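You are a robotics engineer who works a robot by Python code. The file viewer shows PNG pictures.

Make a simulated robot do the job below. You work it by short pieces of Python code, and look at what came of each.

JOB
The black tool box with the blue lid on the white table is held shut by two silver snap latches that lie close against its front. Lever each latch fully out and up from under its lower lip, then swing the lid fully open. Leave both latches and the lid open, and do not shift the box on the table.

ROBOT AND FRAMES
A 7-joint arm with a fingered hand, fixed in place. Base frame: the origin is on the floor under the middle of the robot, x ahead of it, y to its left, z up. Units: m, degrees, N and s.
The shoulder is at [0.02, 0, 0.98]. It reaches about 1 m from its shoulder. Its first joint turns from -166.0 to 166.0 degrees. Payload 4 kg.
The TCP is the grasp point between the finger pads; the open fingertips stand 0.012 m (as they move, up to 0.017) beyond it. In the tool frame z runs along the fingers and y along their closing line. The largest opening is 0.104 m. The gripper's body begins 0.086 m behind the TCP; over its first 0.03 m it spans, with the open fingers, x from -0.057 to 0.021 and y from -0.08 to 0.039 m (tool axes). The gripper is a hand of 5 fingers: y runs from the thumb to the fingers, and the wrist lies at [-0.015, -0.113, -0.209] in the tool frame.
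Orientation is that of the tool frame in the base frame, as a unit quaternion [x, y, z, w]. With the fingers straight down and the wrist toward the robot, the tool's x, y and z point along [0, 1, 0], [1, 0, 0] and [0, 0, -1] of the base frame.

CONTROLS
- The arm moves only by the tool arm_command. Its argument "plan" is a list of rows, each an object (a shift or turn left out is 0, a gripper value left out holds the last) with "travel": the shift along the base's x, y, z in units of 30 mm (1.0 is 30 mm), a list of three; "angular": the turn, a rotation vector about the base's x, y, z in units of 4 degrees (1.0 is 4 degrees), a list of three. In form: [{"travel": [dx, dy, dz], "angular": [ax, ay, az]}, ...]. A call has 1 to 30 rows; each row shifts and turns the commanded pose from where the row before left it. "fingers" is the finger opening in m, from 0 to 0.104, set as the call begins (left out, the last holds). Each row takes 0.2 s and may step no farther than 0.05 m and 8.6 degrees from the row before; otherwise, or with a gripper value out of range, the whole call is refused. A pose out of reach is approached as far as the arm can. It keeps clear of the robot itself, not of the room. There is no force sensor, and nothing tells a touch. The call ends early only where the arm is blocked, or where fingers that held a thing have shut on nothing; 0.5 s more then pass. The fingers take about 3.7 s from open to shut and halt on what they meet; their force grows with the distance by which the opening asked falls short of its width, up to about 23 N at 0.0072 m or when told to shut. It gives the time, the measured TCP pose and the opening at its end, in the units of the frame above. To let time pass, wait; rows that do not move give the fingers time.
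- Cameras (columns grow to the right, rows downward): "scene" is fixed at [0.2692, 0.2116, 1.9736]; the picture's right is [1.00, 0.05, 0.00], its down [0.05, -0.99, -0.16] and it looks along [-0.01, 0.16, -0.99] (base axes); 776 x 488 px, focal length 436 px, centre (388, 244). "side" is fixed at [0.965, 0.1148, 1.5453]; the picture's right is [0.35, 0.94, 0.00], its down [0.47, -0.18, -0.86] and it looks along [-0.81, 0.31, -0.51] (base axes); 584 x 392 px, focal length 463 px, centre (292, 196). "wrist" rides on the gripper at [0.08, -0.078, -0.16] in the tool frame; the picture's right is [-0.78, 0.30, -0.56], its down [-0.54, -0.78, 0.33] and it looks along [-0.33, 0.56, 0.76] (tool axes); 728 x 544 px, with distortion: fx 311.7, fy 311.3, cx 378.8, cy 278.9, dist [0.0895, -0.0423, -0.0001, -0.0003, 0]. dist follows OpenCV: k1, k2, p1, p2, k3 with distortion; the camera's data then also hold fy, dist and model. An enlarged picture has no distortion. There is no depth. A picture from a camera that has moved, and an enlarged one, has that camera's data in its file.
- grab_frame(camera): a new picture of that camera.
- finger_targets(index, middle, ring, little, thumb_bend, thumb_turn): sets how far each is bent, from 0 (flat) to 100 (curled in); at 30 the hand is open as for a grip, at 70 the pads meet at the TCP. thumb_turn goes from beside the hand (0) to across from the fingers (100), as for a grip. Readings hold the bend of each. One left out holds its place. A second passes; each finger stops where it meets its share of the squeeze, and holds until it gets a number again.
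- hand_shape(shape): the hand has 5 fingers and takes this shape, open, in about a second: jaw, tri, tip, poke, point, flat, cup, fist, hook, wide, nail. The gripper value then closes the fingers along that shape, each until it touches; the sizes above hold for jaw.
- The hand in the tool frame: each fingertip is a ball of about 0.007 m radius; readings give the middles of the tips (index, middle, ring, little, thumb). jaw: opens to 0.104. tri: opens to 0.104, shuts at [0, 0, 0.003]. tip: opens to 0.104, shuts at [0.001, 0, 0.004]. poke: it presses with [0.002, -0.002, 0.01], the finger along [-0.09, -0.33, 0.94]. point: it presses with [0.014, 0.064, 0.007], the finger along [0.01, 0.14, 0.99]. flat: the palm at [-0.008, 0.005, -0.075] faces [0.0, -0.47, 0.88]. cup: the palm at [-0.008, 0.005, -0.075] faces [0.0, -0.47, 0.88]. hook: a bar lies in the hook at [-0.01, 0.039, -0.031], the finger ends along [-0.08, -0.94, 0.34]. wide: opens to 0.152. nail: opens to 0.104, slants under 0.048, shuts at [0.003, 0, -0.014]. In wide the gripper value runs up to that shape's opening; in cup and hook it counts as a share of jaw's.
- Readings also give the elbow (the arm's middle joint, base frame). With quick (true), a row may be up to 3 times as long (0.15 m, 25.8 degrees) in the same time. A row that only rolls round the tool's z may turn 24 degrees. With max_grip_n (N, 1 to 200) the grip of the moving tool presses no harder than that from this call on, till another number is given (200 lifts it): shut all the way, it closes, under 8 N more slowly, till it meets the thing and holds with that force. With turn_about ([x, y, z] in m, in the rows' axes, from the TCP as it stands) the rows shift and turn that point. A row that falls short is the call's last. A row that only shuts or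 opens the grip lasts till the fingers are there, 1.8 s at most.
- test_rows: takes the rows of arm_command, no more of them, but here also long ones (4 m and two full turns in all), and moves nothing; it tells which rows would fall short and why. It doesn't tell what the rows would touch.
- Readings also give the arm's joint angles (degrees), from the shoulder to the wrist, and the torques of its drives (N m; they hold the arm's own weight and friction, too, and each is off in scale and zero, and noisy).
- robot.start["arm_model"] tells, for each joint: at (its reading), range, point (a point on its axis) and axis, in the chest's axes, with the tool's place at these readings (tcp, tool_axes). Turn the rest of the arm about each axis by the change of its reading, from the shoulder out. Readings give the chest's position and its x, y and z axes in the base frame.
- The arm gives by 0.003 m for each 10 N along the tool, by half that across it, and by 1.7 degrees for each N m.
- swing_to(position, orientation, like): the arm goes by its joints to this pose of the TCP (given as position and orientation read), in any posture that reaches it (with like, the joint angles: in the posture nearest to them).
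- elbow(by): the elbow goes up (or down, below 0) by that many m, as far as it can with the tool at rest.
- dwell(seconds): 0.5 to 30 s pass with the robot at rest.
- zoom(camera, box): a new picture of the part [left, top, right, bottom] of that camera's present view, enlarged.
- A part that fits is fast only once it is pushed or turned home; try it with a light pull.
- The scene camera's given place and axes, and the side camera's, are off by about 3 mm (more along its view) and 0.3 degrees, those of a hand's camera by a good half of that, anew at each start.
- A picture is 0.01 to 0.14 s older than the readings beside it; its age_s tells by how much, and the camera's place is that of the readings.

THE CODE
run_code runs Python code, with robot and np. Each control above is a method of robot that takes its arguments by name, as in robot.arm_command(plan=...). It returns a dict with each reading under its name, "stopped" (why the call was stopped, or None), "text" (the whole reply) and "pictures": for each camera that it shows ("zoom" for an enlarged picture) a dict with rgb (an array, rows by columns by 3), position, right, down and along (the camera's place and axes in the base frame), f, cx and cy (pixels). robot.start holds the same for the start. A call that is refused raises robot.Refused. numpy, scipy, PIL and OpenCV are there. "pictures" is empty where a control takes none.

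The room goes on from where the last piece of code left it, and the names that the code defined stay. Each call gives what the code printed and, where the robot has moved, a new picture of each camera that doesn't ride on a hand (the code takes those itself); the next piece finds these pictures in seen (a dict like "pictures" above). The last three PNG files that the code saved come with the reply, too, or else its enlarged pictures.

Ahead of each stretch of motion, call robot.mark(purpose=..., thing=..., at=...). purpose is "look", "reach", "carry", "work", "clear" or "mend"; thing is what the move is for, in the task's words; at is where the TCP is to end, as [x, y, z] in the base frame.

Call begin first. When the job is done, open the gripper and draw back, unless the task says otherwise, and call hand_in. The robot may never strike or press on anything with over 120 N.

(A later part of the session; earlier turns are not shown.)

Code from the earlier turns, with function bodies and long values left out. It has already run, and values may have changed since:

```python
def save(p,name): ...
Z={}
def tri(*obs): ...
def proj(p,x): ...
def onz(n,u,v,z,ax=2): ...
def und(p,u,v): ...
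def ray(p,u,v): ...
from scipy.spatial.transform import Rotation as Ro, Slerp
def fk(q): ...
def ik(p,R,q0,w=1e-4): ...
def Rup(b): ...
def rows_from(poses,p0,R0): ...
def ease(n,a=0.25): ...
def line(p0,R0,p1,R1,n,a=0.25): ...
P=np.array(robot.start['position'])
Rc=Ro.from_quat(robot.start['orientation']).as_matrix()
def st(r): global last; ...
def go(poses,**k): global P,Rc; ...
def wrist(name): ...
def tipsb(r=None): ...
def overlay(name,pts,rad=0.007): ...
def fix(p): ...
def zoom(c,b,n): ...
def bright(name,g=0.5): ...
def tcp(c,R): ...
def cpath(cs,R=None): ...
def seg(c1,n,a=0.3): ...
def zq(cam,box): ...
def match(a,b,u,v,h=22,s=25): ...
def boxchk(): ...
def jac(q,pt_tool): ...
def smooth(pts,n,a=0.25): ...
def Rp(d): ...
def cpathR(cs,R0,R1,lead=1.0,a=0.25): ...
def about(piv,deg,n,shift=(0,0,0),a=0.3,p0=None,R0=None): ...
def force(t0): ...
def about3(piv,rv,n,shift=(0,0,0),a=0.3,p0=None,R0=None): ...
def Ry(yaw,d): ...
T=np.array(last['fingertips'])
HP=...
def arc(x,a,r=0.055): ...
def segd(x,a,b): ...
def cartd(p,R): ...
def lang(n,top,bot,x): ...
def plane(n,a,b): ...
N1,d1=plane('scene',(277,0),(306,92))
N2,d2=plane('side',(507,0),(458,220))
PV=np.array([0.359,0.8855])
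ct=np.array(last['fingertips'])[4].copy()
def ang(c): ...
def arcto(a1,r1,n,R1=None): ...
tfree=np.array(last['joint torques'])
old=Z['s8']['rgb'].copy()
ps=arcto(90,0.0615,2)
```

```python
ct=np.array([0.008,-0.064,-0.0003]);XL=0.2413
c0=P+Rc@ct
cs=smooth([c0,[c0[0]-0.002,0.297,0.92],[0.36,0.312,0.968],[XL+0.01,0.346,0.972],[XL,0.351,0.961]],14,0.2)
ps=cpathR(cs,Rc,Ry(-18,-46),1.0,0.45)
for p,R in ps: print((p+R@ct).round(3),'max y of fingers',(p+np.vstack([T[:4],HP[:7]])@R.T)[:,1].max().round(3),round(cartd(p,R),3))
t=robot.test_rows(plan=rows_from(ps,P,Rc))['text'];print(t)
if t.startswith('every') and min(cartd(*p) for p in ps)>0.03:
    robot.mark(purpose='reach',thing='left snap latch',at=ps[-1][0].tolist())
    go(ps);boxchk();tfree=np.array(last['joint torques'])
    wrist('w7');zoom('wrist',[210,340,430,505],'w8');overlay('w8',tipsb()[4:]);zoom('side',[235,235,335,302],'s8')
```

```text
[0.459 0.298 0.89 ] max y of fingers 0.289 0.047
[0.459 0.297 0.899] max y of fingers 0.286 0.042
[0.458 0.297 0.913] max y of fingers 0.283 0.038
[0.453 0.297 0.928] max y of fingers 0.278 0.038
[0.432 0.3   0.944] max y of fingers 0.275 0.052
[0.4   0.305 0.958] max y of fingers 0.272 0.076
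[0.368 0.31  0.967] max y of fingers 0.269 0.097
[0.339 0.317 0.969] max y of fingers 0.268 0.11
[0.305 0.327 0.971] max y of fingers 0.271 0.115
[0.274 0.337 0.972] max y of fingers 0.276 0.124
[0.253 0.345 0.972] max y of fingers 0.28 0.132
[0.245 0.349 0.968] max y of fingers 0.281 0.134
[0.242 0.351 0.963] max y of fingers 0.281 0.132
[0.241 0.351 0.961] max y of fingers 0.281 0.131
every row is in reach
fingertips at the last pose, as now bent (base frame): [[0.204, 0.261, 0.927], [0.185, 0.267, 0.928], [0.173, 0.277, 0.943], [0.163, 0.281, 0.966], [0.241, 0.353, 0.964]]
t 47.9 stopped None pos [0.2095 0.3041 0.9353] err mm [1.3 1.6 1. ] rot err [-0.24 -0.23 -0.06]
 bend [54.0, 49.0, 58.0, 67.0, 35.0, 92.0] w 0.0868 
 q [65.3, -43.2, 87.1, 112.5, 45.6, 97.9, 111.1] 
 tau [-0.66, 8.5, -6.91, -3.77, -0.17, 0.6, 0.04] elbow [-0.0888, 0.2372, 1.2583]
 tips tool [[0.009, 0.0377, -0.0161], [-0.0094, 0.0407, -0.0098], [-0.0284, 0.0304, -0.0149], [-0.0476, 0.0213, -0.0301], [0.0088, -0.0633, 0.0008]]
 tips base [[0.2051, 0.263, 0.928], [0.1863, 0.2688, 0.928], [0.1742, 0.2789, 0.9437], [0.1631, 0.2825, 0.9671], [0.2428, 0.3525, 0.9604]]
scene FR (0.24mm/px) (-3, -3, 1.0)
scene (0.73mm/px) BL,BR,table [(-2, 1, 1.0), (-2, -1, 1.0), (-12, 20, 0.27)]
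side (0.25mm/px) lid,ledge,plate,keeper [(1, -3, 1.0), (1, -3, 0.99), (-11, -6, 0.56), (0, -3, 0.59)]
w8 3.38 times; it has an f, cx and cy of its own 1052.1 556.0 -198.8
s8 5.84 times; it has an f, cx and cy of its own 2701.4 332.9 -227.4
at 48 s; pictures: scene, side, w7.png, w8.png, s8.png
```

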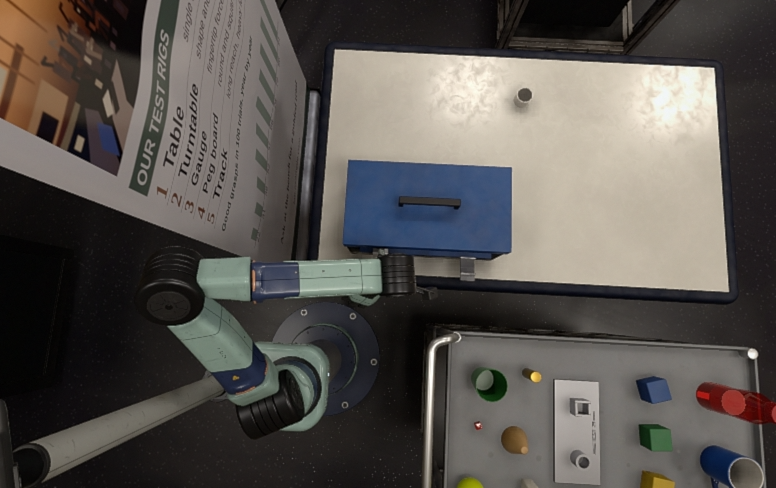

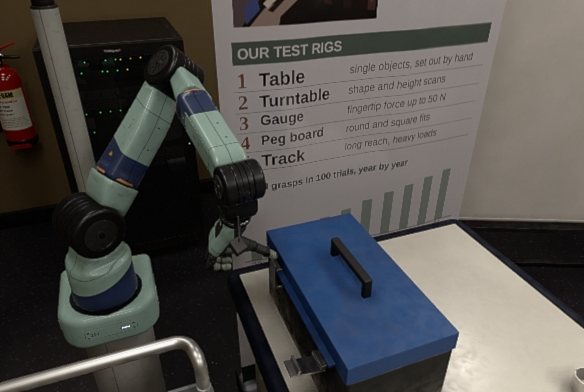

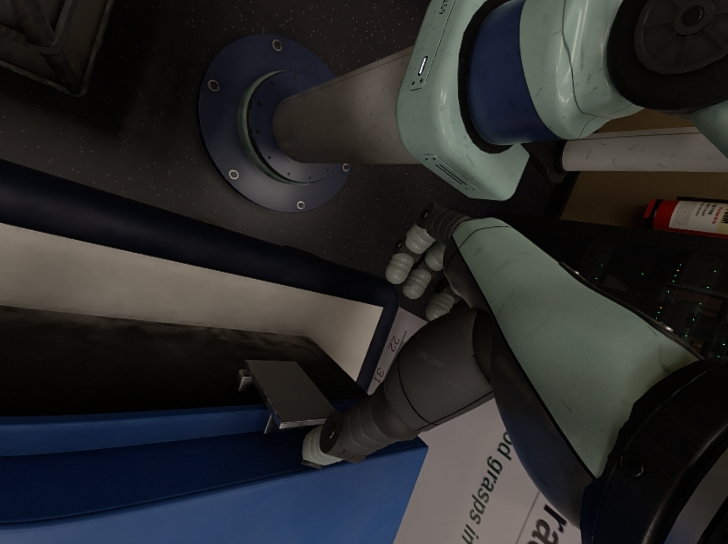

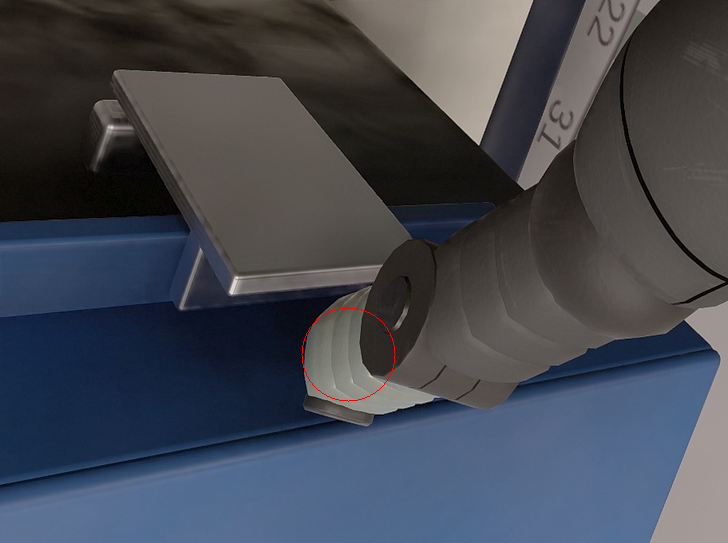

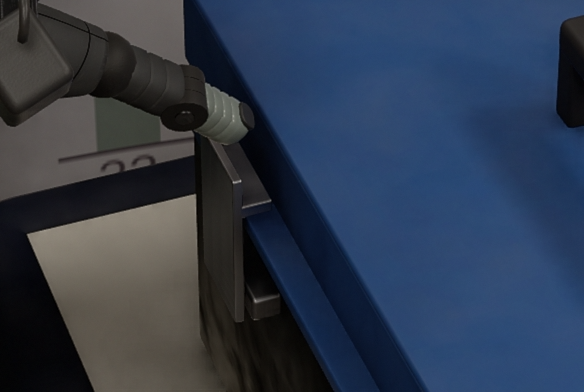

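```python
c0=P+Rc@ct
cs=smooth([c0,[XL,0.3522,0.951],[XL,0.3505,0.943],[XL,0.342,0.939],[XL,0.331,0.936]],8,0.2)
ps=cpathR(cs,Rc,Ry(-14,-55))
robot.mark(purpose='work',thing='left snap latch',at=ps[-1][0].tolist())
go(ps);force(tfree)
m=match(Z['t1']['rgb'],zq('scene',[440,228,520,278])['rgb'],696,239);m2=match(Z['a']['rgb'],zq('scene',[330,140,530,290])['rgb'],124,63);print(m,m2)
if abs(m2[1]-1)<=2 and abs(m[1]+3)<=6:
    ps=arcto(87,0.0612,8,Ry(-10,-57))
    robot.mark(purpose='work',thing='left snap latch',at=ps[-1][0].tolist())
    go(ps);force(tfree);print(ang(tipsb()[4]))
boxchk();wrist('w7');zoom('wrist',[180,370,410,544],'w8');overlay('w8',tipsb()[4:]);zoom('side',[215,250,315,317],'s8')
```

```text
t 49.9 stopped None pos [0.2117 0.2771 0.9187] err mm [0.9 0.1 0.3] rot err [ 0.17 -0.21  0.08]
 bend [54.0, 49.0, 58.0, 67.0, 35.0, 92.0] w 0.0871 
 q [69.6, -45.7, 91.4, 111.0, 39.2, 100.0, 108.0] 
 tau [-0.36, 9.35, -7.32, -3.71, -0.33, 0.87, 0.11] elbow [-0.0746, 0.2542, 1.2443]
 tips tool [[0.009, 0.0377, -0.0161], [-0.0094, 0.0407, -0.0098], [-0.0284, 0.0304, -0.0149], [-0.0476, 0.0213, -0.0301], [0.009, -0.0628, -0.0004]]
 tips base [[0.2101, 0.2352, 0.9175], [0.1909, 0.2396, 0.9177], [0.1787, 0.251, 0.9323], [0.1683, 0.2572, 0.9554], [0.2426, 0.3298, 0.9359]]
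force by hand [-0.6 -1.4  2.4] [0.17 0.35 0.2  0.07 0.04 0.03 0.11]
(-3, -3, 1.0) (-2, 1, 1.0)
t 51.8 stopped None pos [0.2147 0.2392 0.8747] err mm [ 0.2 -2.1  1.5] rot err [ 0.59 -0.27 -0.02]
 bend [54.0, 49.0, 58.0, 67.0, 34.0, 93.0] w 0.0902 
 q [73.0, -47.6, 95.1, 116.6, 37.7, 92.9, 100.1] 
 tau [-1.49, 8.8, -4.5, -2.42, 0.02, 0.35, 0.1] elbow [-0.0607, 0.2696, 1.2343]
 tips tool [[0.009, 0.0377, -0.0161], [-0.0094, 0.0407, -0.0098], [-0.0284, 0.0304, -0.0149], [-0.0476, 0.0213, -0.0301], [0.0063, -0.0662, -0.0019]]
 tips base [[0.2159, 0.1972, 0.8747], [0.1965, 0.2004, 0.8748], [0.1836, 0.2113, 0.8892], [0.173, 0.2175, 0.9122], [0.241, 0.2974, 0.8935]]
force by hand [-0.9  1.7 -6.8] [-0.17  1.62  0.43  0.39  0.02 -0.11  0.03]
(np.float64(82.5676384531835), np.float64(0.0621715324725274))
scene FR (0.24mm/px) (-3, -3, 1.0)
scene (0.73mm/px) BL,BR,table [(-2, 1, 1.0), (-2, -1, 1.0), (3, -1, 0.57)]
side (0.25mm/px) lid,ledge,plate,keeper [(1, -3, 1.0), (1, -3, 0.99), (-10, -5, 0.58), (0, -3, 0.52)]
w8 3.26 times; it has an f, cx and cy of its own 1015.1 626.8 -287.7
s8 5.84 times; it has an f, cx and cy of its own 2701.4 449.7 -315.0
at 52 s; pictures: scene, side, w7.png, w8.png, s8.png
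```

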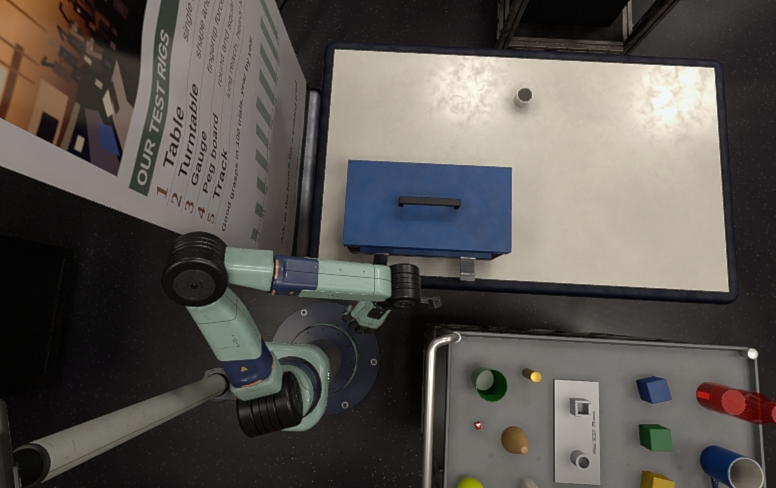

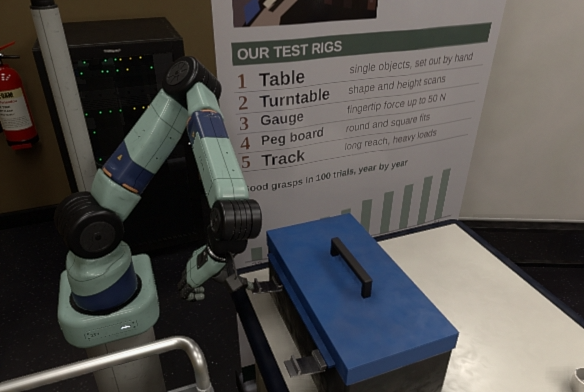

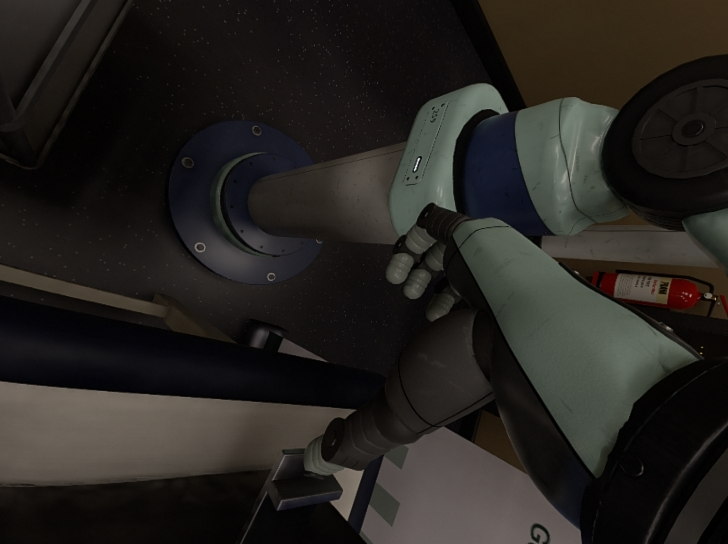

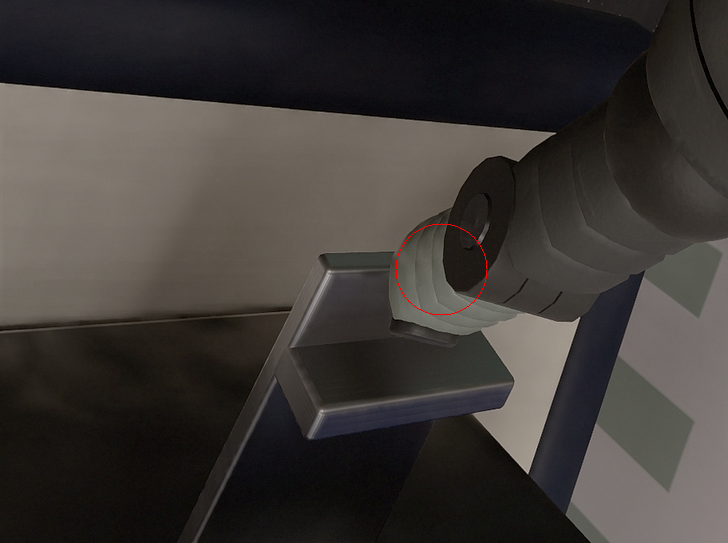

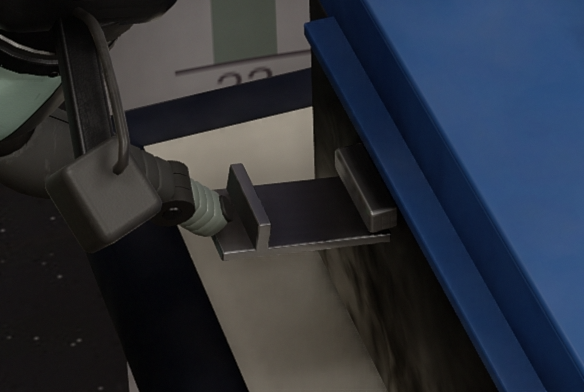

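```python
lang('s8',(222,260),(389,241),0.259)
Rpd=np.array([[-1,0,0],[0,0,1],[0,1,0.]]).T
def Rl(b,lean=25): return Ro.from_rotvec([-np.radians(b),0,0]).as_matrix()@Ro.from_rotvec([0,0,-np.radians(lean)]).as_matrix()@Rpd
WR=np.array([-.015,-.113,-.209])
def jawpts(w):
    h=w/2+0.007
    L=[([0.006,h,0.003],.008),([-0.011,h,0.004],.008),([-0.028,h,0],.008),([-0.043,h,-0.019],.008),([0,-h,0.003],.01),([0,-h-0.003,-0.02],.011),([0.003,-(h+0.03)/2,-0.055],.014),([0.005,-0.03,-0.085],.02),
       ([0.012,(h+0.055)/2,-0.04],.012),([-0.045,(h+0.05)/2,-0.05],.012),([0.01,0.025,-0.085],.015),([-0.045,0.02,-0.09],.015),([-0.015,-0.03,-0.13],.045),(WR,.07),([.08,-.078,-.16],.04),([.095,-.1,-.19],.035)]
    return np.array([l[0] for l in L]),np.array([l[1] for l in L])
def boxd(x,lo,hi): return np.linalg.norm(np.maximum(0,np.maximum(np.array(lo)-x,x-np.array(hi))))
def clear(p,R,w):
    pts,rad=jawpts(w);pts=p+pts@R.T
    f={'box':lambda x:min(boxd(x,(0.15,0.364,0.78),(0.551,0.575,0.958)),boxd(x,(0.19,0.351,0.921),(0.51,0.365,0.927)),boxd(x,(0.28,0.46,0.95),(0.425,0.478,0.998))),
       'latch':lambda x:min(boxd(x,(0.223,0.297,0.87),(0.26,0.365,0.9)),boxd(x,(0.442,0.297,0.87),(0.479,0.365,0.9))),
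       'cart':lambda x:min(segd(x,(0.438,0.159,0.87),(0.39,0.158,0.925)),segd(x,(0.39,0.158,0.925),(0.377,0.13,0.926)),segd(x,(0.377,0.13,0.926),(0.377,-0.3,0.926)))-0.012,
       'self':lambda x:segd(x,(0.02,0,0.7),(0.02,0,0.99))-0.085}
    return {k:round(float(min(g(x)-r for x,r in zip(pts,rad))),3) for k,g in f.items()}
def thumb(w): return np.array([0,-(w/2+0.0075),0.0025])
XM=0.335;B0=38
Rs=Rl(B0);pre=np.array([XM-0.012,0.328,0.912])-Rs@thumb(0.07)
lift=[(P+np.array([0,-0.003,0.04])*s,Rc) for s in ease(3)]
p0,R0=lift[-1]
rv=Ro.from_matrix(Rs@R0.T).as_rotvec();print(np.degrees(rv),np.degrees(np.linalg.norm(rv)))
if rv[2]<0: rv=rv*(1-2*np.pi/np.linalg.norm(rv))
w0=p0+R0@WR;w1=pre+Rs@WR;print(w0,w1)
def rollpath(bump,n=26):
    out=[]
    for s in ease(n,0.15):
        R=Ro.from_rotvec(rv*s).as_matrix()@R0;wv=w0+(w1-w0)*s+np.array(bump)*np.sin(np.pi*s);out.append((wv-R@WR,R))
    return out
ps=rollpath([-0.005,0,0.03]);q=np.array(last['joint angles'])
for p,R in ps:
    q,e=ik(p,R,q);print(p.round(3),q.round(0),round(e,3),fk(q)[2][3].round(2),clear(p,R,0.09))
print(robot.test_rows(plan=rows_from(lift+ps,P,Rc))['text'])
```

```text
[0.259  0.297  0.8831] [0.259  0.3599 0.8718] angle 79.8 len 0.0639
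[  18.84037816   92.0152856  -136.45385455] 165.65454130404075
[0.2927394  0.26714101 1.13623612] [0.24721085 0.12855132 0.9783606 ]
[0.217 0.236 0.912] [ 70. -45.  90. 114.  33.  97. 101.] 0.0 [-0.07  0.25  1.25] {'box': 0.057, 'latch': 0.017, 'cart': 0.098, 'self': 0.14}
[0.225 0.228 0.909] [ 70. -45.  90. 115.  32.  94.  98.] 0.0 [-0.07  0.25  1.25] {'box': 0.063, 'latch': 0.019, 'cart': 0.098, 'self': 0.139}
[0.239 0.217 0.904] [ 70. -45.  90. 116.  30.  90.  95.] 0.0 [-0.07  0.25  1.25] {'box': 0.074, 'latch': 0.024, 'cart': 0.1, 'self': 0.141}
[0.259 0.203 0.899] [ 70. -46.  89. 117.  27.  83.  90.] 0.0 [-0.07  0.25  1.25] {'box': 0.087, 'latch': 0.034, 'cart': 0.075, 'self': 0.15}
[0.283 0.191 0.896] [ 69. -46.  88. 118.  25.  75.  85.] 0.0 [-0.08  0.25  1.25] {'box': 0.1, 'latch': 0.048, 'cart': 0.045, 'self': 0.167}
[0.307 0.182 0.895] [ 69. -46.  88. 119.  23.  67.  80.] 0.0 [-0.08  0.25  1.25] {'box': 0.11, 'latch': 0.063, 'cart': 0.016, 'self': 0.189}
[0.332 0.177 0.895] [ 69. -45.  88. 120.  22.  59.  76.] 0.0 [-0.08  0.25  1.25] {'box': 0.117, 'latch': 0.078, 'cart': -0.013, 'self': 0.208}
[0.355 0.175 0.898] [ 68. -45.  88. 122.  21.  50.  71.] 0.0 [-0.08  0.25  1.25] {'box': 0.117, 'latch': 0.093, 'cart': -0.009, 'self': 0.211}
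[0.377 0.177 0.902] [ 68. -44.  88. 123.  20.  41.  67.] 0.0 [-0.08  0.24  1.25] {'box': 0.116, 'latch': 0.106, 'cart': -0.008, 'self': 0.204}
[0.397 0.182 0.907] [ 68. -42.  89. 124.  19.  32.  63.] 0.0 [-0.08  0.24  1.26] {'box': 0.114, 'latch': 0.105, 'cart': 0.004, 'self': 0.197}
[0.415 0.189 0.913] [ 68. -41.  90. 126.  17.  23.  60.] 0.0 [-0.07  0.23  1.27] {'box': 0.112, 'latch': 0.093, 'cart': 0.017, 'self': 0.189}
[0.43  0.199 0.921] [ 69. -38.  92. 127.  16.  14.  56.] 0.0 [-0.07  0.22  1.28] {'box': 0.11, 'latch': 0.082, 'cart': 0.034, 'self': 0.182}
[0.442 0.212 0.928] [ 69. -36.  94. 128.  13.   4.  53.] 0.0 [-0.06  0.21  1.29] {'box': 0.107, 'latch': 0.072, 'cart': 0.047, 'self': 0.175}
[0.449 0.226 0.936] [ 71. -33.  96. 129.  10.  -5.  50.] 0.0 [-0.05  0.2   1.3 ] {'box': 0.102, 'latch': 0.062, 'cart': 0.054, 'self': 0.167}
[0.453 0.241 0.943] [ 72. -31.  98. 131.   6. -14.  48.] 0.0 [-0.04  0.19  1.31] {'box': 0.093, 'latch': 0.053, 'cart': 0.062, 'self': 0.16}
[0.454 0.257 0.95 ] [ 75. -29. 101. 132.   1. -23.  47.] 0.0 [-0.03  0.18  1.31] {'box': 0.083, 'latch': 0.045, 'cart': 0.067, 'self': 0.153}
[0.45  0.273 0.956] [ 77. -29. 104. 133.  -4. -32.  46.] 0.0 [-0.02  0.18  1.31] {'box': 0.073, 'latch': 0.04, 'cart': 0.07, 'self': 0.146}
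[0.442 0.289 0.96 ] [ 79. -29. 106. 134.  -9. -41.  44.] 0.0 [-0.01  0.18  1.31] {'box': 0.057, 'latch': 0.039, 'cart': 0.073, 'self': 0.139}
[0.43  0.305 0.963] [ 82. -30. 108. 135. -13. -51.  43.] 0.0 [-0.01  0.19  1.31] {'box': 0.045, 'latch': 0.042, 'cart': 0.076, 'self': 0.132}
[0.414 0.319 0.964] [ 84. -32. 109. 136. -17. -60.  41.] 0.0 [-0.   0.2  1.3] {'box': 0.038, 'latch': 0.05, 'cart': 0.078, 'self': 0.126}
[0.395 0.331 0.963] [ 86. -34. 111. 137. -20. -70.  39.] 0.0 [0.01 0.21 1.29] {'box': 0.034, 'latch': 0.061, 'cart': 0.072, 'self': 0.12}
[0.374 0.341 0.96 ] [ 88. -37. 112. 138. -23. -79.  36.] 0.0 [0.01 0.23 1.29] {'box': 0.027, 'latch': 0.066, 'cart': 0.066, 'self': 0.115}
[0.352 0.347 0.956] [ 90. -39. 113. 139. -26. -88.  32.] 0.0 [0.02 0.24 1.28] {'box': 0.023, 'latch': 0.062, 'cart': 0.062, 'self': 0.111}
[0.336 0.351 0.951] [ 91. -41. 114. 140. -28. -94.  29.] 0.0 [0.02 0.25 1.27] {'box': 0.022, 'latch': 0.054, 'cart': 0.06, 'self': 0.108}
[0.325 0.352 0.948] [ 91. -42. 114. 140. -29. -97.  27.] 0.0 [0.03 0.26 1.26] {'box': 0.02, 'latch': 0.046, 'cart': 0.058, 'self': 0.107}
[0.322 0.352 0.947] [ 91. -43. 114. 140. -30. -98.  27.] 0.0 [0.03 0.26 1.26] {'box': 0.019, 'latch': 0.044, 'cart': 0.058, 'self': 0.106}
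every row is in reach
fingertips at the last pose, as now bent (base frame): [[0.308, 0.368, 0.983], [0.327, 0.367, 0.987], [0.342, 0.351, 0.987], [0.352, 0.328, 0.993], [0.316, 0.313, 0.894]]
at 52 s; pictures: scene, side
```

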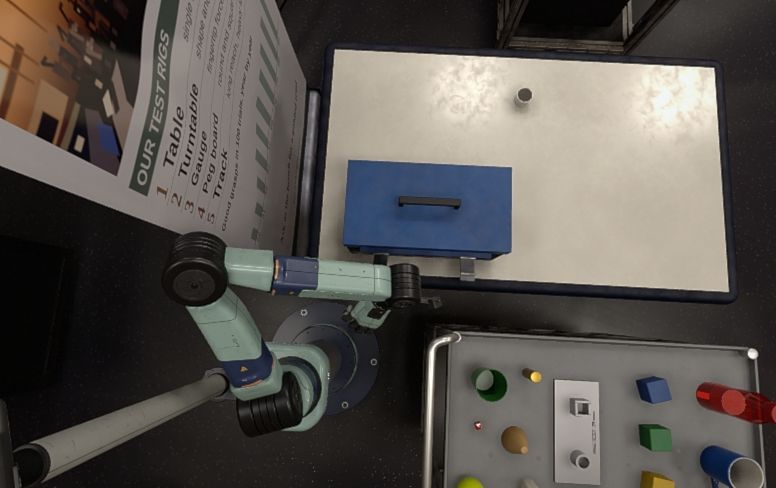

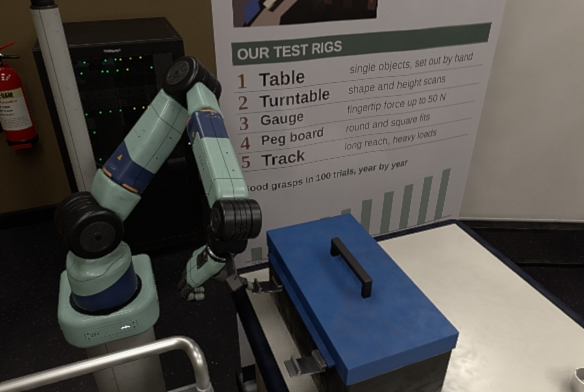

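```python
def rollpath(n=26):
    out=[]
    for s in ease(n,0.12):
        R=Ro.from_rotvec(rv*s).as_matrix()@R0
        wv=w0+(w1-w0)*s+np.array([0,0.02,0.065])*np.sin(np.pi*s**0.8);out.append((wv-R@WR,R))
    return out
ps=rollpath(27);q=np.array(last['joint angles'])
for p,R in ps:
    q,e=ik(p,R,q);print(p.round(3),q.round(0),round(e,3),fk(q)[2][3].round(2),clear(p,R,0.09))
print(max(np.linalg.norm(r['angular'])*4 for r in rows_from(ps,p0,R0)))
print(robot.test_rows(plan=rows_from(lift+ps,P,Rc))['text'])
HG=np.array([0,0.574,0.921])
def lidpt(x,phi): return HG+Ro.from_rotvec([-np.radians(phi),0,0]).as_matrix()@(np.array(x)-HG)
def lidpose(phi):
    b=np.interp(phi,[0,30,70,110,120],[B0,44,70,102,108]);y=np.interp(phi,[0,10,45,120],[0.353,0.355,0.382,0.385]);w=np.interp(phi,[0,15,40],[0.07,0.07,0.05])
    R=Rl(b);return lidpt([XM,y,0.9135],phi)-R@thumb(w),R
sw=[lidpose(a) for a in range(0,121,10)]
for p,R in sw:
    q,e=ik(p,R,q);print(p.round(3),q.round(0),round(e,3),fk(q)[2][3].round(2),fk(q)[2][5].round(2))
print(robot.test_rows(plan=rows_from(lift[-1:]+ps[2::3]+sw,P,Rc))['text'])
```

```text
[0.218 0.237 0.915] [ 70. -45.  90. 114.  33.  97. 101.] 0.0 [-0.07  0.25  1.25] {'box': 0.056, 'latch': 0.02, 'cart': 0.101, 'self': 0.14}
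[0.227 0.231 0.917] [ 70. -45.  89. 114.  31.  95.  99.] 0.0 [-0.07  0.25  1.25] {'box': 0.061, 'latch': 0.024, 'cart': 0.107, 'self': 0.142}
[0.243 0.221 0.919] [ 69. -45.  88. 114.  28.  91.  95.] 0.0 [-0.08  0.25  1.25] {'box': 0.07, 'latch': 0.03, 'cart': 0.099, 'self': 0.147}
[0.265 0.211 0.92 ] [ 68. -45.  87. 114.  25.  85.  90.] 0.0 [-0.08  0.25  1.25] {'box': 0.08, 'latch': 0.038, 'cart': 0.071, 'self': 0.159}
[0.288 0.202 0.923] [ 68. -45.  86. 115.  23.  79.  86.] 0.0 [-0.08  0.25  1.25] {'box': 0.088, 'latch': 0.048, 'cart': 0.044, 'self': 0.177}
[0.311 0.197 0.925] [ 67. -44.  86. 115.  21.  72.  82.] 0.0 [-0.08  0.25  1.25] {'box': 0.095, 'latch': 0.061, 'cart': 0.022, 'self': 0.198}
[0.334 0.194 0.929] [ 67. -44.  85. 116.  19.  65.  78.] 0.0 [-0.08  0.24  1.25] {'box': 0.1, 'latch': 0.075, 'cart': 0.005, 'self': 0.218}
[0.356 0.193 0.933] [ 66. -44.  85. 117.  18.  57.  74.] 0.0 [-0.09  0.24  1.25] {'box': 0.104, 'latch': 0.088, 'cart': -0.018, 'self': 0.237}
[0.377 0.195 0.937] [ 66. -43.  85. 118.  17.  49.  70.] 0.0 [-0.09  0.24  1.26] {'box': 0.105, 'latch': 0.101, 'cart': -0.012, 'self': 0.234}
[0.397 0.2   0.942] [ 66. -42.  85. 119.  16.  41.  66.] 0.0 [-0.08  0.23  1.26] {'box': 0.105, 'latch': 0.099, 'cart': 0.01, 'self': 0.227}
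[0.414 0.206 0.948] [ 65. -41.  86. 120.  15.  33.  63.] 0.0 [-0.08  0.22  1.27] {'box': 0.103, 'latch': 0.089, 'cart': 0.03, 'self': 0.221}
[0.429 0.215 0.953] [ 65. -39.  87. 121.  13.  24.  60.] 0.0 [-0.08  0.22  1.28] {'box': 0.1, 'latch': 0.079, 'cart': 0.052, 'self': 0.213}
[0.442 0.225 0.959] [ 66. -37.  88. 123.  12.  15.  56.] 0.0 [-0.07  0.21  1.28] {'box': 0.095, 'latch': 0.071, 'cart': 0.07, 'self': 0.205}
[0.451 0.237 0.964] [ 66. -35.  90. 124.   9.   7.  53.] 0.0 [-0.07  0.2   1.29] {'box': 0.089, 'latch': 0.064, 'cart': 0.077, 'self': 0.197}
[0.456 0.25  0.969] [ 67. -32.  92. 126.   6.  -2.  51.] 0.0 [-0.06  0.19  1.3 ] {'box': 0.083, 'latch': 0.057, 'cart': 0.083, 'self': 0.188}
[0.459 0.263 0.973] [ 68. -30.  95. 127.   3. -11.  49.] 0.0 [-0.05  0.18  1.31] {'box': 0.075, 'latch': 0.052, 'cart': 0.089, 'self': 0.179}
[0.457 0.277 0.976] [ 70. -29.  97. 129.  -1. -20.  47.] 0.0 [-0.04  0.17  1.31] {'box': 0.067, 'latch': 0.049, 'cart': 0.095, 'self': 0.17}
[0.453 0.291 0.979] [ 73. -28. 100. 130.  -5. -29.  46.] 0.0 [-0.03  0.17  1.32] {'box': 0.059, 'latch': 0.046, 'cart': 0.096, 'self': 0.161}
[0.444 0.304 0.98 ] [ 76. -28. 103. 132. -10. -38.  45.] 0.0 [-0.02  0.17  1.32] {'box': 0.051, 'latch': 0.046, 'cart': 0.095, 'self': 0.152}
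[0.432 0.316 0.979] [ 78. -29. 105. 133. -14. -47.  43.] 0.0 [-0.02  0.18  1.31] {'box': 0.043, 'latch': 0.049, 'cart': 0.094, 'self': 0.144}
[0.417 0.327 0.977] [ 81. -31. 107. 135. -17. -56.  42.] 0.0 [-0.01  0.19  1.31] {'box': 0.035, 'latch': 0.054, 'cart': 0.086, 'self': 0.135}
[0.4   0.337 0.974] [ 83. -33. 109. 136. -20. -66.  39.] 0.0 [-0.   0.2  1.3] {'box': 0.028, 'latch': 0.061, 'cart': 0.078, 'self': 0.128}
[0.379 0.344 0.968] [ 86. -35. 110. 137. -23. -76.  37.] 0.0 [0.   0.22 1.29] {'box': 0.023, 'latch': 0.071, 'cart': 0.07, 'self': 0.121}
[0.356 0.349 0.961] [ 88. -38. 112. 139. -26. -85.  33.] 0.0 [0.01 0.23 1.28] {'box': 0.02, 'latch': 0.064, 'cart': 0.064, 'self': 0.114}
[0.338 0.352 0.953] [ 90. -41. 113. 139. -28. -93.  30.] 0.0 [0.02 0.25 1.27] {'box': 0.021, 'latch': 0.056, 'cart': 0.06, 'self': 0.11}
[0.326 0.352 0.949] [ 91. -42. 114. 140. -29. -97.  28.] 0.0 [0.02 0.26 1.26] {'box': 0.02, 'latch': 0.047, 'cart': 0.058, 'self': 0.107}
[0.322 0.352 0.947] [ 91. -43. 114. 140. -30. -98.  27.] 0.0 [0.03 0.26 1.26] {'box': 0.019, 'latch': 0.044, 'cart': 0.058, 'self': 0.106}
8.173407141418872
every row is in reach
fingertips at the last pose, as now bent (base frame): [[0.307, 0.367, 0.984], [0.327, 0.367, 0.988], [0.342, 0.351, 0.988], [0.352, 0.328, 0.993], [0.316, 0.313, 0.894]]
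[0.334 0.377 0.948] [ 90. -43. 115. 136. -27. -94.  28.] 0.0 [0.02 0.26 1.26] [0.26 0.15 0.98]
[0.334 0.383 0.986] [ 82. -37. 106. 135. -34. -86.  31.] 0.0 [-0.01  0.23  1.28] [0.26 0.16 1.02]
[0.334 0.398 1.018] [ 73. -33.  98. 132. -39. -76.  35.] 0.0 [-0.04  0.2   1.3 ] [0.26 0.18 1.06]
[0.334 0.418 1.044] [ 66. -32.  92. 128. -42. -69.  39.] 0.0 [-0.06  0.18  1.3 ] [0.26 0.2  1.1 ]
[0.334 0.443 1.064] [ 60. -33.  86. 122. -51. -60.  48.] 0.0 [-0.08  0.18  1.3 ] [0.26 0.23 1.14]
[0.334 0.471 1.083] [ 58. -34.  85. 114. -62. -53.  60.] 0.0 [-0.09  0.18  1.29] [0.26 0.27 1.19]
[0.334 0.5   1.1  ] [ 59. -38.  84. 105. -74. -51.  73.] 0.0 [-0.1   0.2   1.28] [0.26 0.31 1.22]
[0.334 0.531 1.111] [ 63. -42.  85.  95. -84. -53.  86.] 0.0 [-0.1   0.23  1.26] [0.26 0.36 1.26]
[0.334 0.565 1.116] [ 68. -48.  86.  84. -93. -58.  99.] 0.0 [-0.09  0.26  1.24] [0.26 0.41 1.28]
[0.334 0.599 1.116] [ 74. -53.  87.  71. -99. -65. 109.] 0.0 [-0.06  0.29  1.21] [0.26 0.47 1.3 ]
[0.334 0.632 1.109] [  82.  -57.   88.   56. -103.  -72.  118.] 0.0 [-0.03  0.32  1.19] [0.26 0.53 1.31]
[0.334 0.664 1.097] [  91.  -61.   89.   37. -105.  -80.  128.] 0.0 [0.03 0.33 1.16] [0.26 0.59 1.31]
[0.334 0.694 1.081] [ 109.  -65.   91.    2. -103.  -88.  145.] 0.001 [0.13 0.33 1.14] [0.26 0.65 1.3 ]
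every row is in reach
fingertips at the last pose, as now bent (base frame): [[0.32, 0.733, 1.079], [0.339, 0.737, 1.081], [0.355, 0.731, 1.096], [0.365, 0.728, 1.119], [0.328, 0.63, 1.099]]
at 52 s; pictures: scene, side
```

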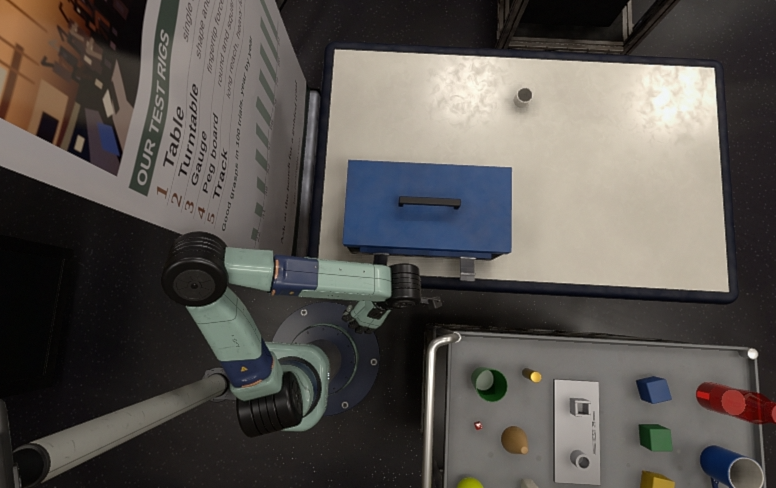

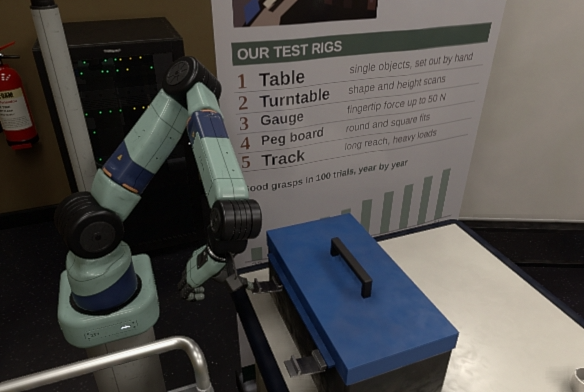

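```python
from scipy.interpolate import CubicSpline
sp=CubicSpline([0,0.27,0.6,1],[p0,[0.35,0.248,0.968],[0.448,0.28,0.985],pre],bc_type='natural')
ps=[(sp(s),Ro.from_rotvec(rv*s).as_matrix()@R0) for s in ease(27,0.12)]
q=np.array(last['joint angles']);cl=[]
for i,(p,R) in enumerate(ps):
    q,e=ik(p,R,q);c=clear(p,R,0.104 if i<10 else 0.08);cl.append(c);print(p.round(3),q.round(0),fk(q)[2][3].round(2),(p+R@WR).round(2),c)
mn={k:min(c[k] for c in cl) for k in cl[0]};print(mn)
t=robot.test_rows(plan=rows_from(lift+ps,P,Rc))['text'];print(t)
```

```text
[0.218 0.238 0.915] [ 70. -45.  90. 114.  33.  97. 101.] [-0.07  0.25  1.25] [0.29 0.27 1.14] {'box': 0.047, 'latch': 0.019, 'cart': 0.101, 'self': 0.139}
[0.228 0.239 0.919] [ 70. -45.  90. 113.  32.  96.  99.] [-0.07  0.25  1.25] [0.29 0.28 1.15] {'box': 0.046, 'latch': 0.023, 'cart': 0.113, 'self': 0.146}
[0.245 0.24  0.927] [ 69. -45.  89. 111.  29.  93.  97.] [-0.08  0.25  1.25] [0.29 0.28 1.16] {'box': 0.046, 'latch': 0.031, 'cart': 0.103, 'self': 0.158}
[0.266 0.241 0.936] [ 68. -45.  88. 109.  26.  89.  93.] [-0.08  0.25  1.25] [0.29 0.29 1.17] {'box': 0.047, 'latch': 0.04, 'cart': 0.082, 'self': 0.177}
[0.288 0.242 0.945] [ 67. -45.  87. 108.  24.  85.  89.] [-0.08  0.25  1.25] [0.29 0.3  1.18] {'box': 0.05, 'latch': 0.05, 'cart': 0.066, 'self': 0.197}
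[0.309 0.244 0.953] [ 66. -45.  86. 108.  21.  79.  86.] [-0.09  0.25  1.25] [0.28 0.3  1.18] {'box': 0.053, 'latch': 0.061, 'cart': 0.049, 'self': 0.218}
[0.329 0.246 0.961] [ 65. -45.  86. 108.  19.  73.  82.] [-0.09  0.25  1.25] [0.28 0.3  1.19] {'box': 0.056, 'latch': 0.072, 'cart': 0.034, 'self': 0.241}
[0.349 0.248 0.968] [ 64. -45.  85. 108.  18.  66.  78.] [-0.1   0.24  1.25] [0.27 0.3  1.19] {'box': 0.057, 'latch': 0.083, 'cart': 0.03, 'self': 0.261}
[0.369 0.25  0.973] [ 63. -45.  85. 109.  16.  59.  74.] [-0.1   0.24  1.25] [0.27 0.3  1.18] {'box': 0.059, 'latch': 0.094, 'cart': 0.03, 'self': 0.279}
[0.387 0.253 0.978] [ 62. -44.  84. 111.  15.  51.  71.] [-0.1   0.23  1.25] [0.27 0.29 1.18] {'box': 0.061, 'latch': 0.103, 'cart': 0.042, 'self': 0.272}
[0.404 0.257 0.982] [ 62. -43.  85. 113.  14.  42.  67.] [-0.1   0.23  1.26] [0.26 0.28 1.17] {'box': 0.07, 'latch': 0.097, 'cart': 0.059, 'self': 0.261}
[0.419 0.261 0.984] [ 61. -42.  85. 115.  13.  33.  63.] [-0.1   0.22  1.26] [0.26 0.27 1.16] {'box': 0.07, 'latch': 0.088, 'cart': 0.073, 'self': 0.248}
[0.431 0.265 0.986] [ 61. -40.  86. 118.  11.  23.  60.] [-0.1   0.21  1.27] [0.26 0.26 1.15] {'box': 0.07, 'latch': 0.08, 'cart': 0.088, 'self': 0.234}
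[0.44  0.27  0.986] [ 61. -37.  87. 120.   9.  13.  57.] [-0.09  0.2   1.28] [0.26 0.25 1.14] {'box': 0.069, 'latch': 0.073, 'cart': 0.103, 'self': 0.219}
[0.446 0.275 0.986] [ 62. -35.  89. 123.   6.   3.  54.] [-0.08  0.19  1.29] [0.26 0.23 1.12] {'box': 0.067, 'latch': 0.067, 'cart': 0.112, 'self': 0.203}
[0.448 0.281 0.985] [ 63. -32.  91. 126.   3.  -7.  51.] [-0.07  0.18  1.3 ] [0.25 0.22 1.11] {'box': 0.064, 'latch': 0.061, 'cart': 0.11, 'self': 0.186}
[0.446 0.287 0.983] [ 65. -30.  94. 129.  -1. -18.  49.] [-0.06  0.17  1.31] [0.25 0.2  1.09] {'box': 0.061, 'latch': 0.057, 'cart': 0.107, 'self': 0.17}
[0.44  0.294 0.98 ] [ 68. -29.  96. 132.  -5. -28.  47.] [-0.05  0.17  1.31] [0.25 0.19 1.08] {'box': 0.057, 'latch': 0.054, 'cart': 0.101, 'self': 0.154}
[0.431 0.301 0.977] [ 71. -29.  99. 134.  -9. -38.  46.] [-0.04  0.18  1.31] [0.25 0.18 1.06] {'box': 0.053, 'latch': 0.053, 'cart': 0.095, 'self': 0.139}
[0.418 0.308 0.973] [ 75. -30. 102. 136. -13. -49.  45.] [-0.03  0.19  1.31] [0.24 0.16 1.04] {'box': 0.048, 'latch': 0.055, 'cart': 0.09, 'self': 0.127}
[0.404 0.316 0.969] [ 79. -33. 104. 138. -17. -60.  43.] [-0.02  0.2   1.3 ] [0.24 0.15 1.03] {'box': 0.041, 'latch': 0.06, 'cart': 0.086, 'self': 0.117}
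[0.387 0.324 0.964] [ 82. -35. 107. 139. -20. -70.  41.] [-0.01  0.22  1.29] [0.24 0.14 1.01] {'box': 0.034, 'latch': 0.069, 'cart': 0.081, 'self': 0.109}
[0.369 0.332 0.959] [ 85. -38. 109. 140. -22. -80.  38.] [0.   0.23 1.28] [0.24 0.14 1.  ] {'box': 0.028, 'latch': 0.07, 'cart': 0.073, 'self': 0.105}
[0.35  0.341 0.954] [ 88. -41. 111. 140. -25. -89.  34.] [0.01 0.25 1.27] [0.24 0.13 0.99] {'box': 0.023, 'latch': 0.065, 'cart': 0.067, 'self': 0.104}
[0.334 0.347 0.95 ] [ 89. -43. 112. 140. -27. -95.  32.] [0.02 0.26 1.26] [0.25 0.13 0.98] {'box': 0.018, 'latch': 0.054, 'cart': 0.062, 'self': 0.104}
[0.325 0.351 0.948] [ 90. -45. 112. 140. -28. -98.  30.] [0.02 0.27 1.25] [0.25 0.13 0.98] {'box': 0.016, 'latch': 0.047, 'cart': 0.059, 'self': 0.106}
[0.322 0.352 0.947] [  90.  -45.  112.  140.  -29. -100.   29.] [0.02 0.27 1.25] [0.25 0.13 0.98] {'box': 0.015, 'latch': 0.045, 'cart': 0.058, 'self': 0.106}
{'box': 0.015, 'latch': 0.019, 'cart': 0.03, 'self': 0.104}
every row is in reach
fingertips at the last pose, as now bent (base frame): [[0.308, 0.368, 0.984], [0.327, 0.367, 0.988], [0.343, 0.351, 0.987], [0.353, 0.328, 0.993], [0.316, 0.314, 0.894]]
at 52 s; pictures: scene, side
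```

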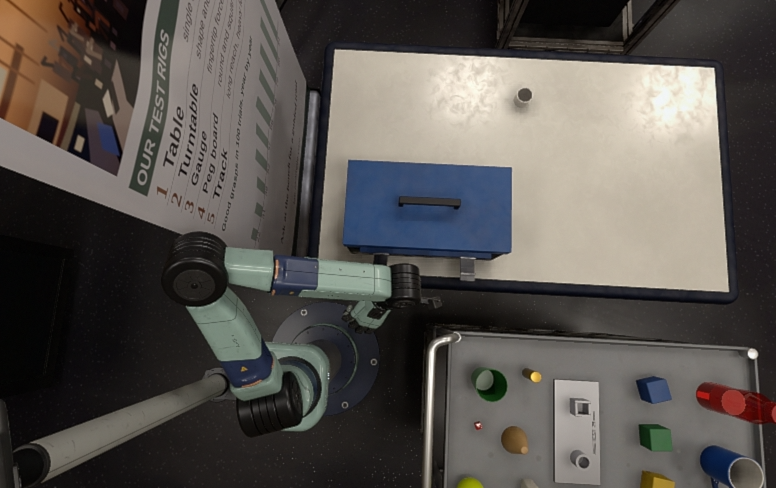

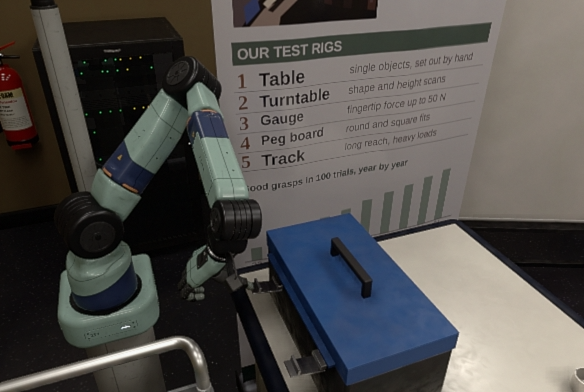

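```python
robot.mark(purpose='clear',thing='left snap latch',at=lift[-1][0].tolist())
go(lift)
robot.mark(purpose='reach',thing='lid',at=pre.tolist())
st(robot.hand_shape(shape='jaw'))
go(ps,fingers=0.07);boxchk()
wrist('w7');zoom('side',[190,235,370,355],'s8');overlay('s8',tipsb());zoom('scene',[330,210,520,340],'t4');overlay('t4',tipsb())
```

```text
t 52.8 stopped None pos [0.2145 0.238  0.9126] err mm [-0.  -0.3 -0.6] rot err [0.06 0.12 0.15]
 bend [54.0, 49.0, 58.0, 67.0, 35.0, 92.0] w 0.0867 
 q [70.5, -45.0, 90.5, 114.2, 33.8, 97.6, 101.4] 
 tau [-0.1, 9.04, -6.98, -3.65, -0.37, 0.85, 0.11] elbow [-0.0693, 0.2505, 1.2507]
 tips tool [[0.009, 0.0377, -0.0161], [-0.0094, 0.0407, -0.0098], [-0.0284, 0.0304, -0.0149], [-0.0476, 0.0213, -0.0301], [0.0093, -0.0628, 0.0011]]
 tips base [[0.2158, 0.1961, 0.9129], [0.1964, 0.1991, 0.9132], [0.1836, 0.2102, 0.9276], [0.1731, 0.2165, 0.9506], [0.2416, 0.2938, 0.926]]
t 53.7 stopped None pos [0.2143 0.238  0.9122] err mm [-0.2 -0.3 -1. ] rot err [0.06 0.12 0.15]
 bend [33.0, 32.0, 32.0, 31.0, 34.0, 97.0] w 0.096 
 q [70.5, -45.0, 90.6, 114.2, 33.8, 97.6, 101.4] 
 tau [0.08, 9.08, -7.2, -3.88, -0.38, 0.8, 0.1] elbow [-0.0693, 0.2505, 1.2507]
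 tips tool [[0.0063, 0.054, 0.0035], [-0.0104, 0.0569, 0.0028], [-0.0289, 0.0557, -0.0007], [-0.0459, 0.0569, -0.0184], [0.0004, -0.0594, 0.0015]]
 tips base [[0.2028, 0.1889, 0.8915], [0.1869, 0.1892, 0.8974], [0.1714, 0.1925, 0.9076], [0.1604, 0.1881, 0.9291], [0.2321, 0.2926, 0.9275]]
t 59.8 stopped None pos [0.3221 0.3516 0.9469] err mm [ 0.2 -0.8  0. ] rot err [-0.01 -0.2   0.01]
 bend [43.0, 43.0, 43.0, 45.0, 43.0, 99.0] w 0.0697 
 q [91.1, -43.4, 113.5, 139.9, -29.5, -99.0, 27.3] 
 tau [0.39, 9.16, -5.44, -2.21, 0.59, -1.27, 0.05] elbow [0.0269, 0.26, 1.2553]
 tips tool [[0.0056, 0.0416, 0.0036], [-0.011, 0.0415, 0.004], [-0.028, 0.0425, -0.0002], [-0.0422, 0.0419, -0.0121], [0.0002, -0.042, 0.0029]]
 tips base [[0.3184, 0.3817, 0.9762], [0.3336, 0.3764, 0.9803], [0.3472, 0.3683, 0.9879], [0.3551, 0.3547, 0.9978], [0.3233, 0.3279, 0.9121]]
scene FR (0.24mm/px) (-3, -3, 1.0)
scene (0.73mm/px) BL,BR,table [(-2, 1, 1.0), (-2, -1, 1.0), (0, 0, 1.0)]
side (0.25mm/px) lid,ledge,plate,keeper [(1, -3, 1.0), (1, -3, 0.99), (-10, -5, 0.59), (0, -3, 0.51)]
s8 3.24 times; it has an f, cx and cy of its own 1500.8 330.9 -125.2
t4 3.75 times; it has an f, cx and cy of its own 1635.7 249.1 127.6
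at 60 s; pictures: scene, side, w7.png, s8.png, t4.png
```

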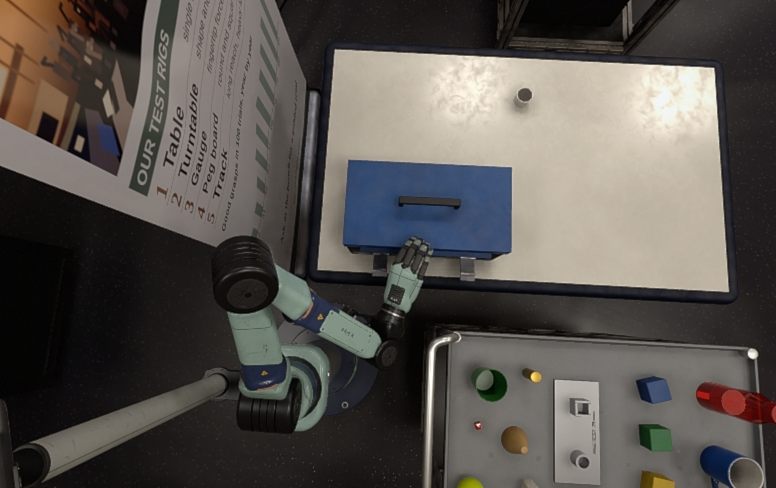

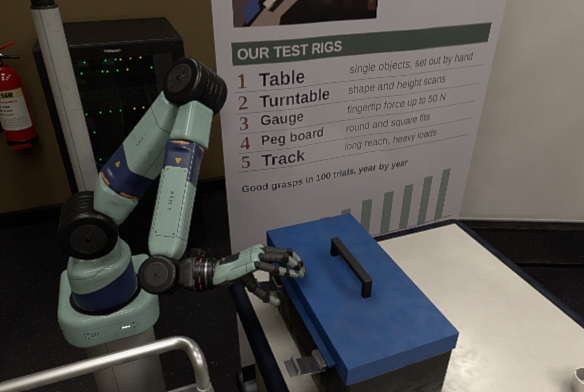

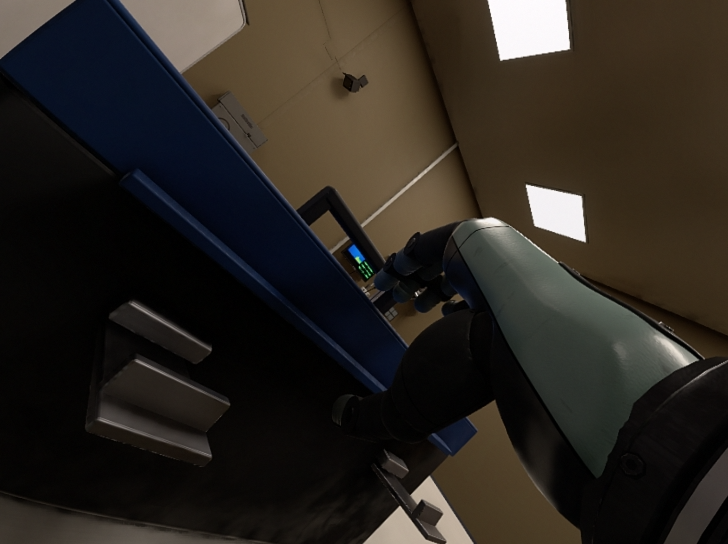

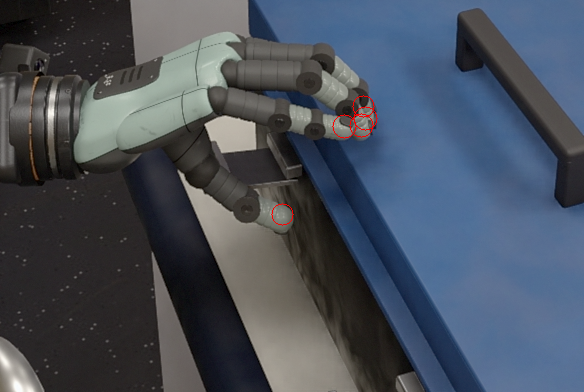

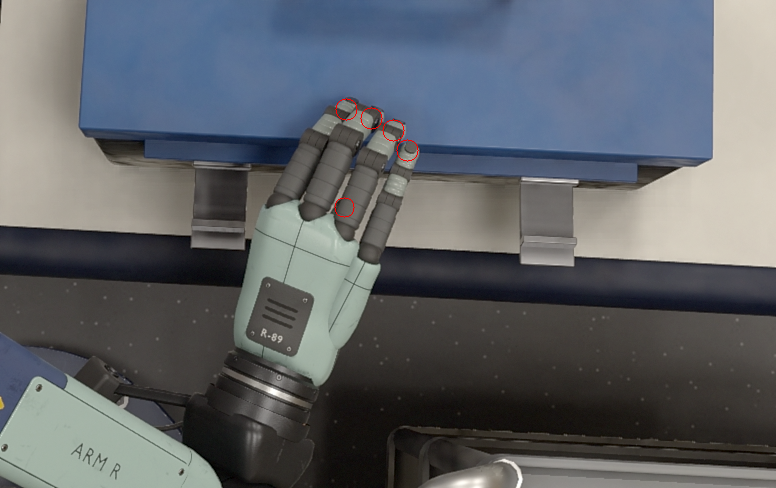

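```python
Rm=Ro.from_quat(last['orientation']).as_matrix();Pm=np.array(last['position'])
def intool(n,u,v,x):
    o,d=ray(Z[n],u,v);o=Rm.T@(o-Pm);d=Rm.T@d;return (o+d*(x-o[0])/d[0]).round(4)
for n,u,v,x in [('tip',282,216,0),('IP',248,207,0),('MCP',203,172,0.003),('base',182,150,0.005),('rtip',361,126,-.028),('rDIP',347,106,-.028),('rPIP',310,78,-.028),('rMCP',230,70,-.028)]: print(n,intool('s8',u,v,x))
print('ledge edge from wrist',onz('w7',122,181,0.1925,0),onz('w7',137,170,0.1925,0))
zoom('wrist',[300,340,440,445],'w8');bright('w8',0.45);zoom('wrist',[60,120,200,225],'w9');bright('w9',0.5)
for x in [(0.3,0.3515,0.921),(0.35,0.3515,0.921),(0.35,0.3515,0.9265),(0.35,0.3655,0.921)]: print(proj(Z['w8'],x))
print(proj(Z['w8'],tipsb()[4]))
```

```text
tip [ 0.     -0.0429  0.0034]
IP [-0.     -0.0497 -0.0168]
MCP [ 0.003  -0.0473 -0.0512]
base [ 0.005  -0.0434 -0.069 ]
rtip [-0.028   0.0423  0.0002]
rDIP [-0.028   0.0478 -0.0135]
rPIP [-0.028   0.0498 -0.0406]
rMCP [-0.028   0.028  -0.0805]
ledge edge from wrist [0.1925 0.4078 0.9106] [0.1925 0.4083 0.9188]
w8 5.24 times; it has an f, cx and cy of its own 1633.8 409.3 -314.6
w9 5.33 times; it has an f, cx and cy of its own 1660.2 1633.5 817.1
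[88.37946331 46.75493661]
[321.30951034 240.3713862 ]
[353.98866592 210.34100919]
[275.771551   168.61154825]
[227.39328958 347.02907255]
at 60 s; pictures: w8.png, w9.png
```

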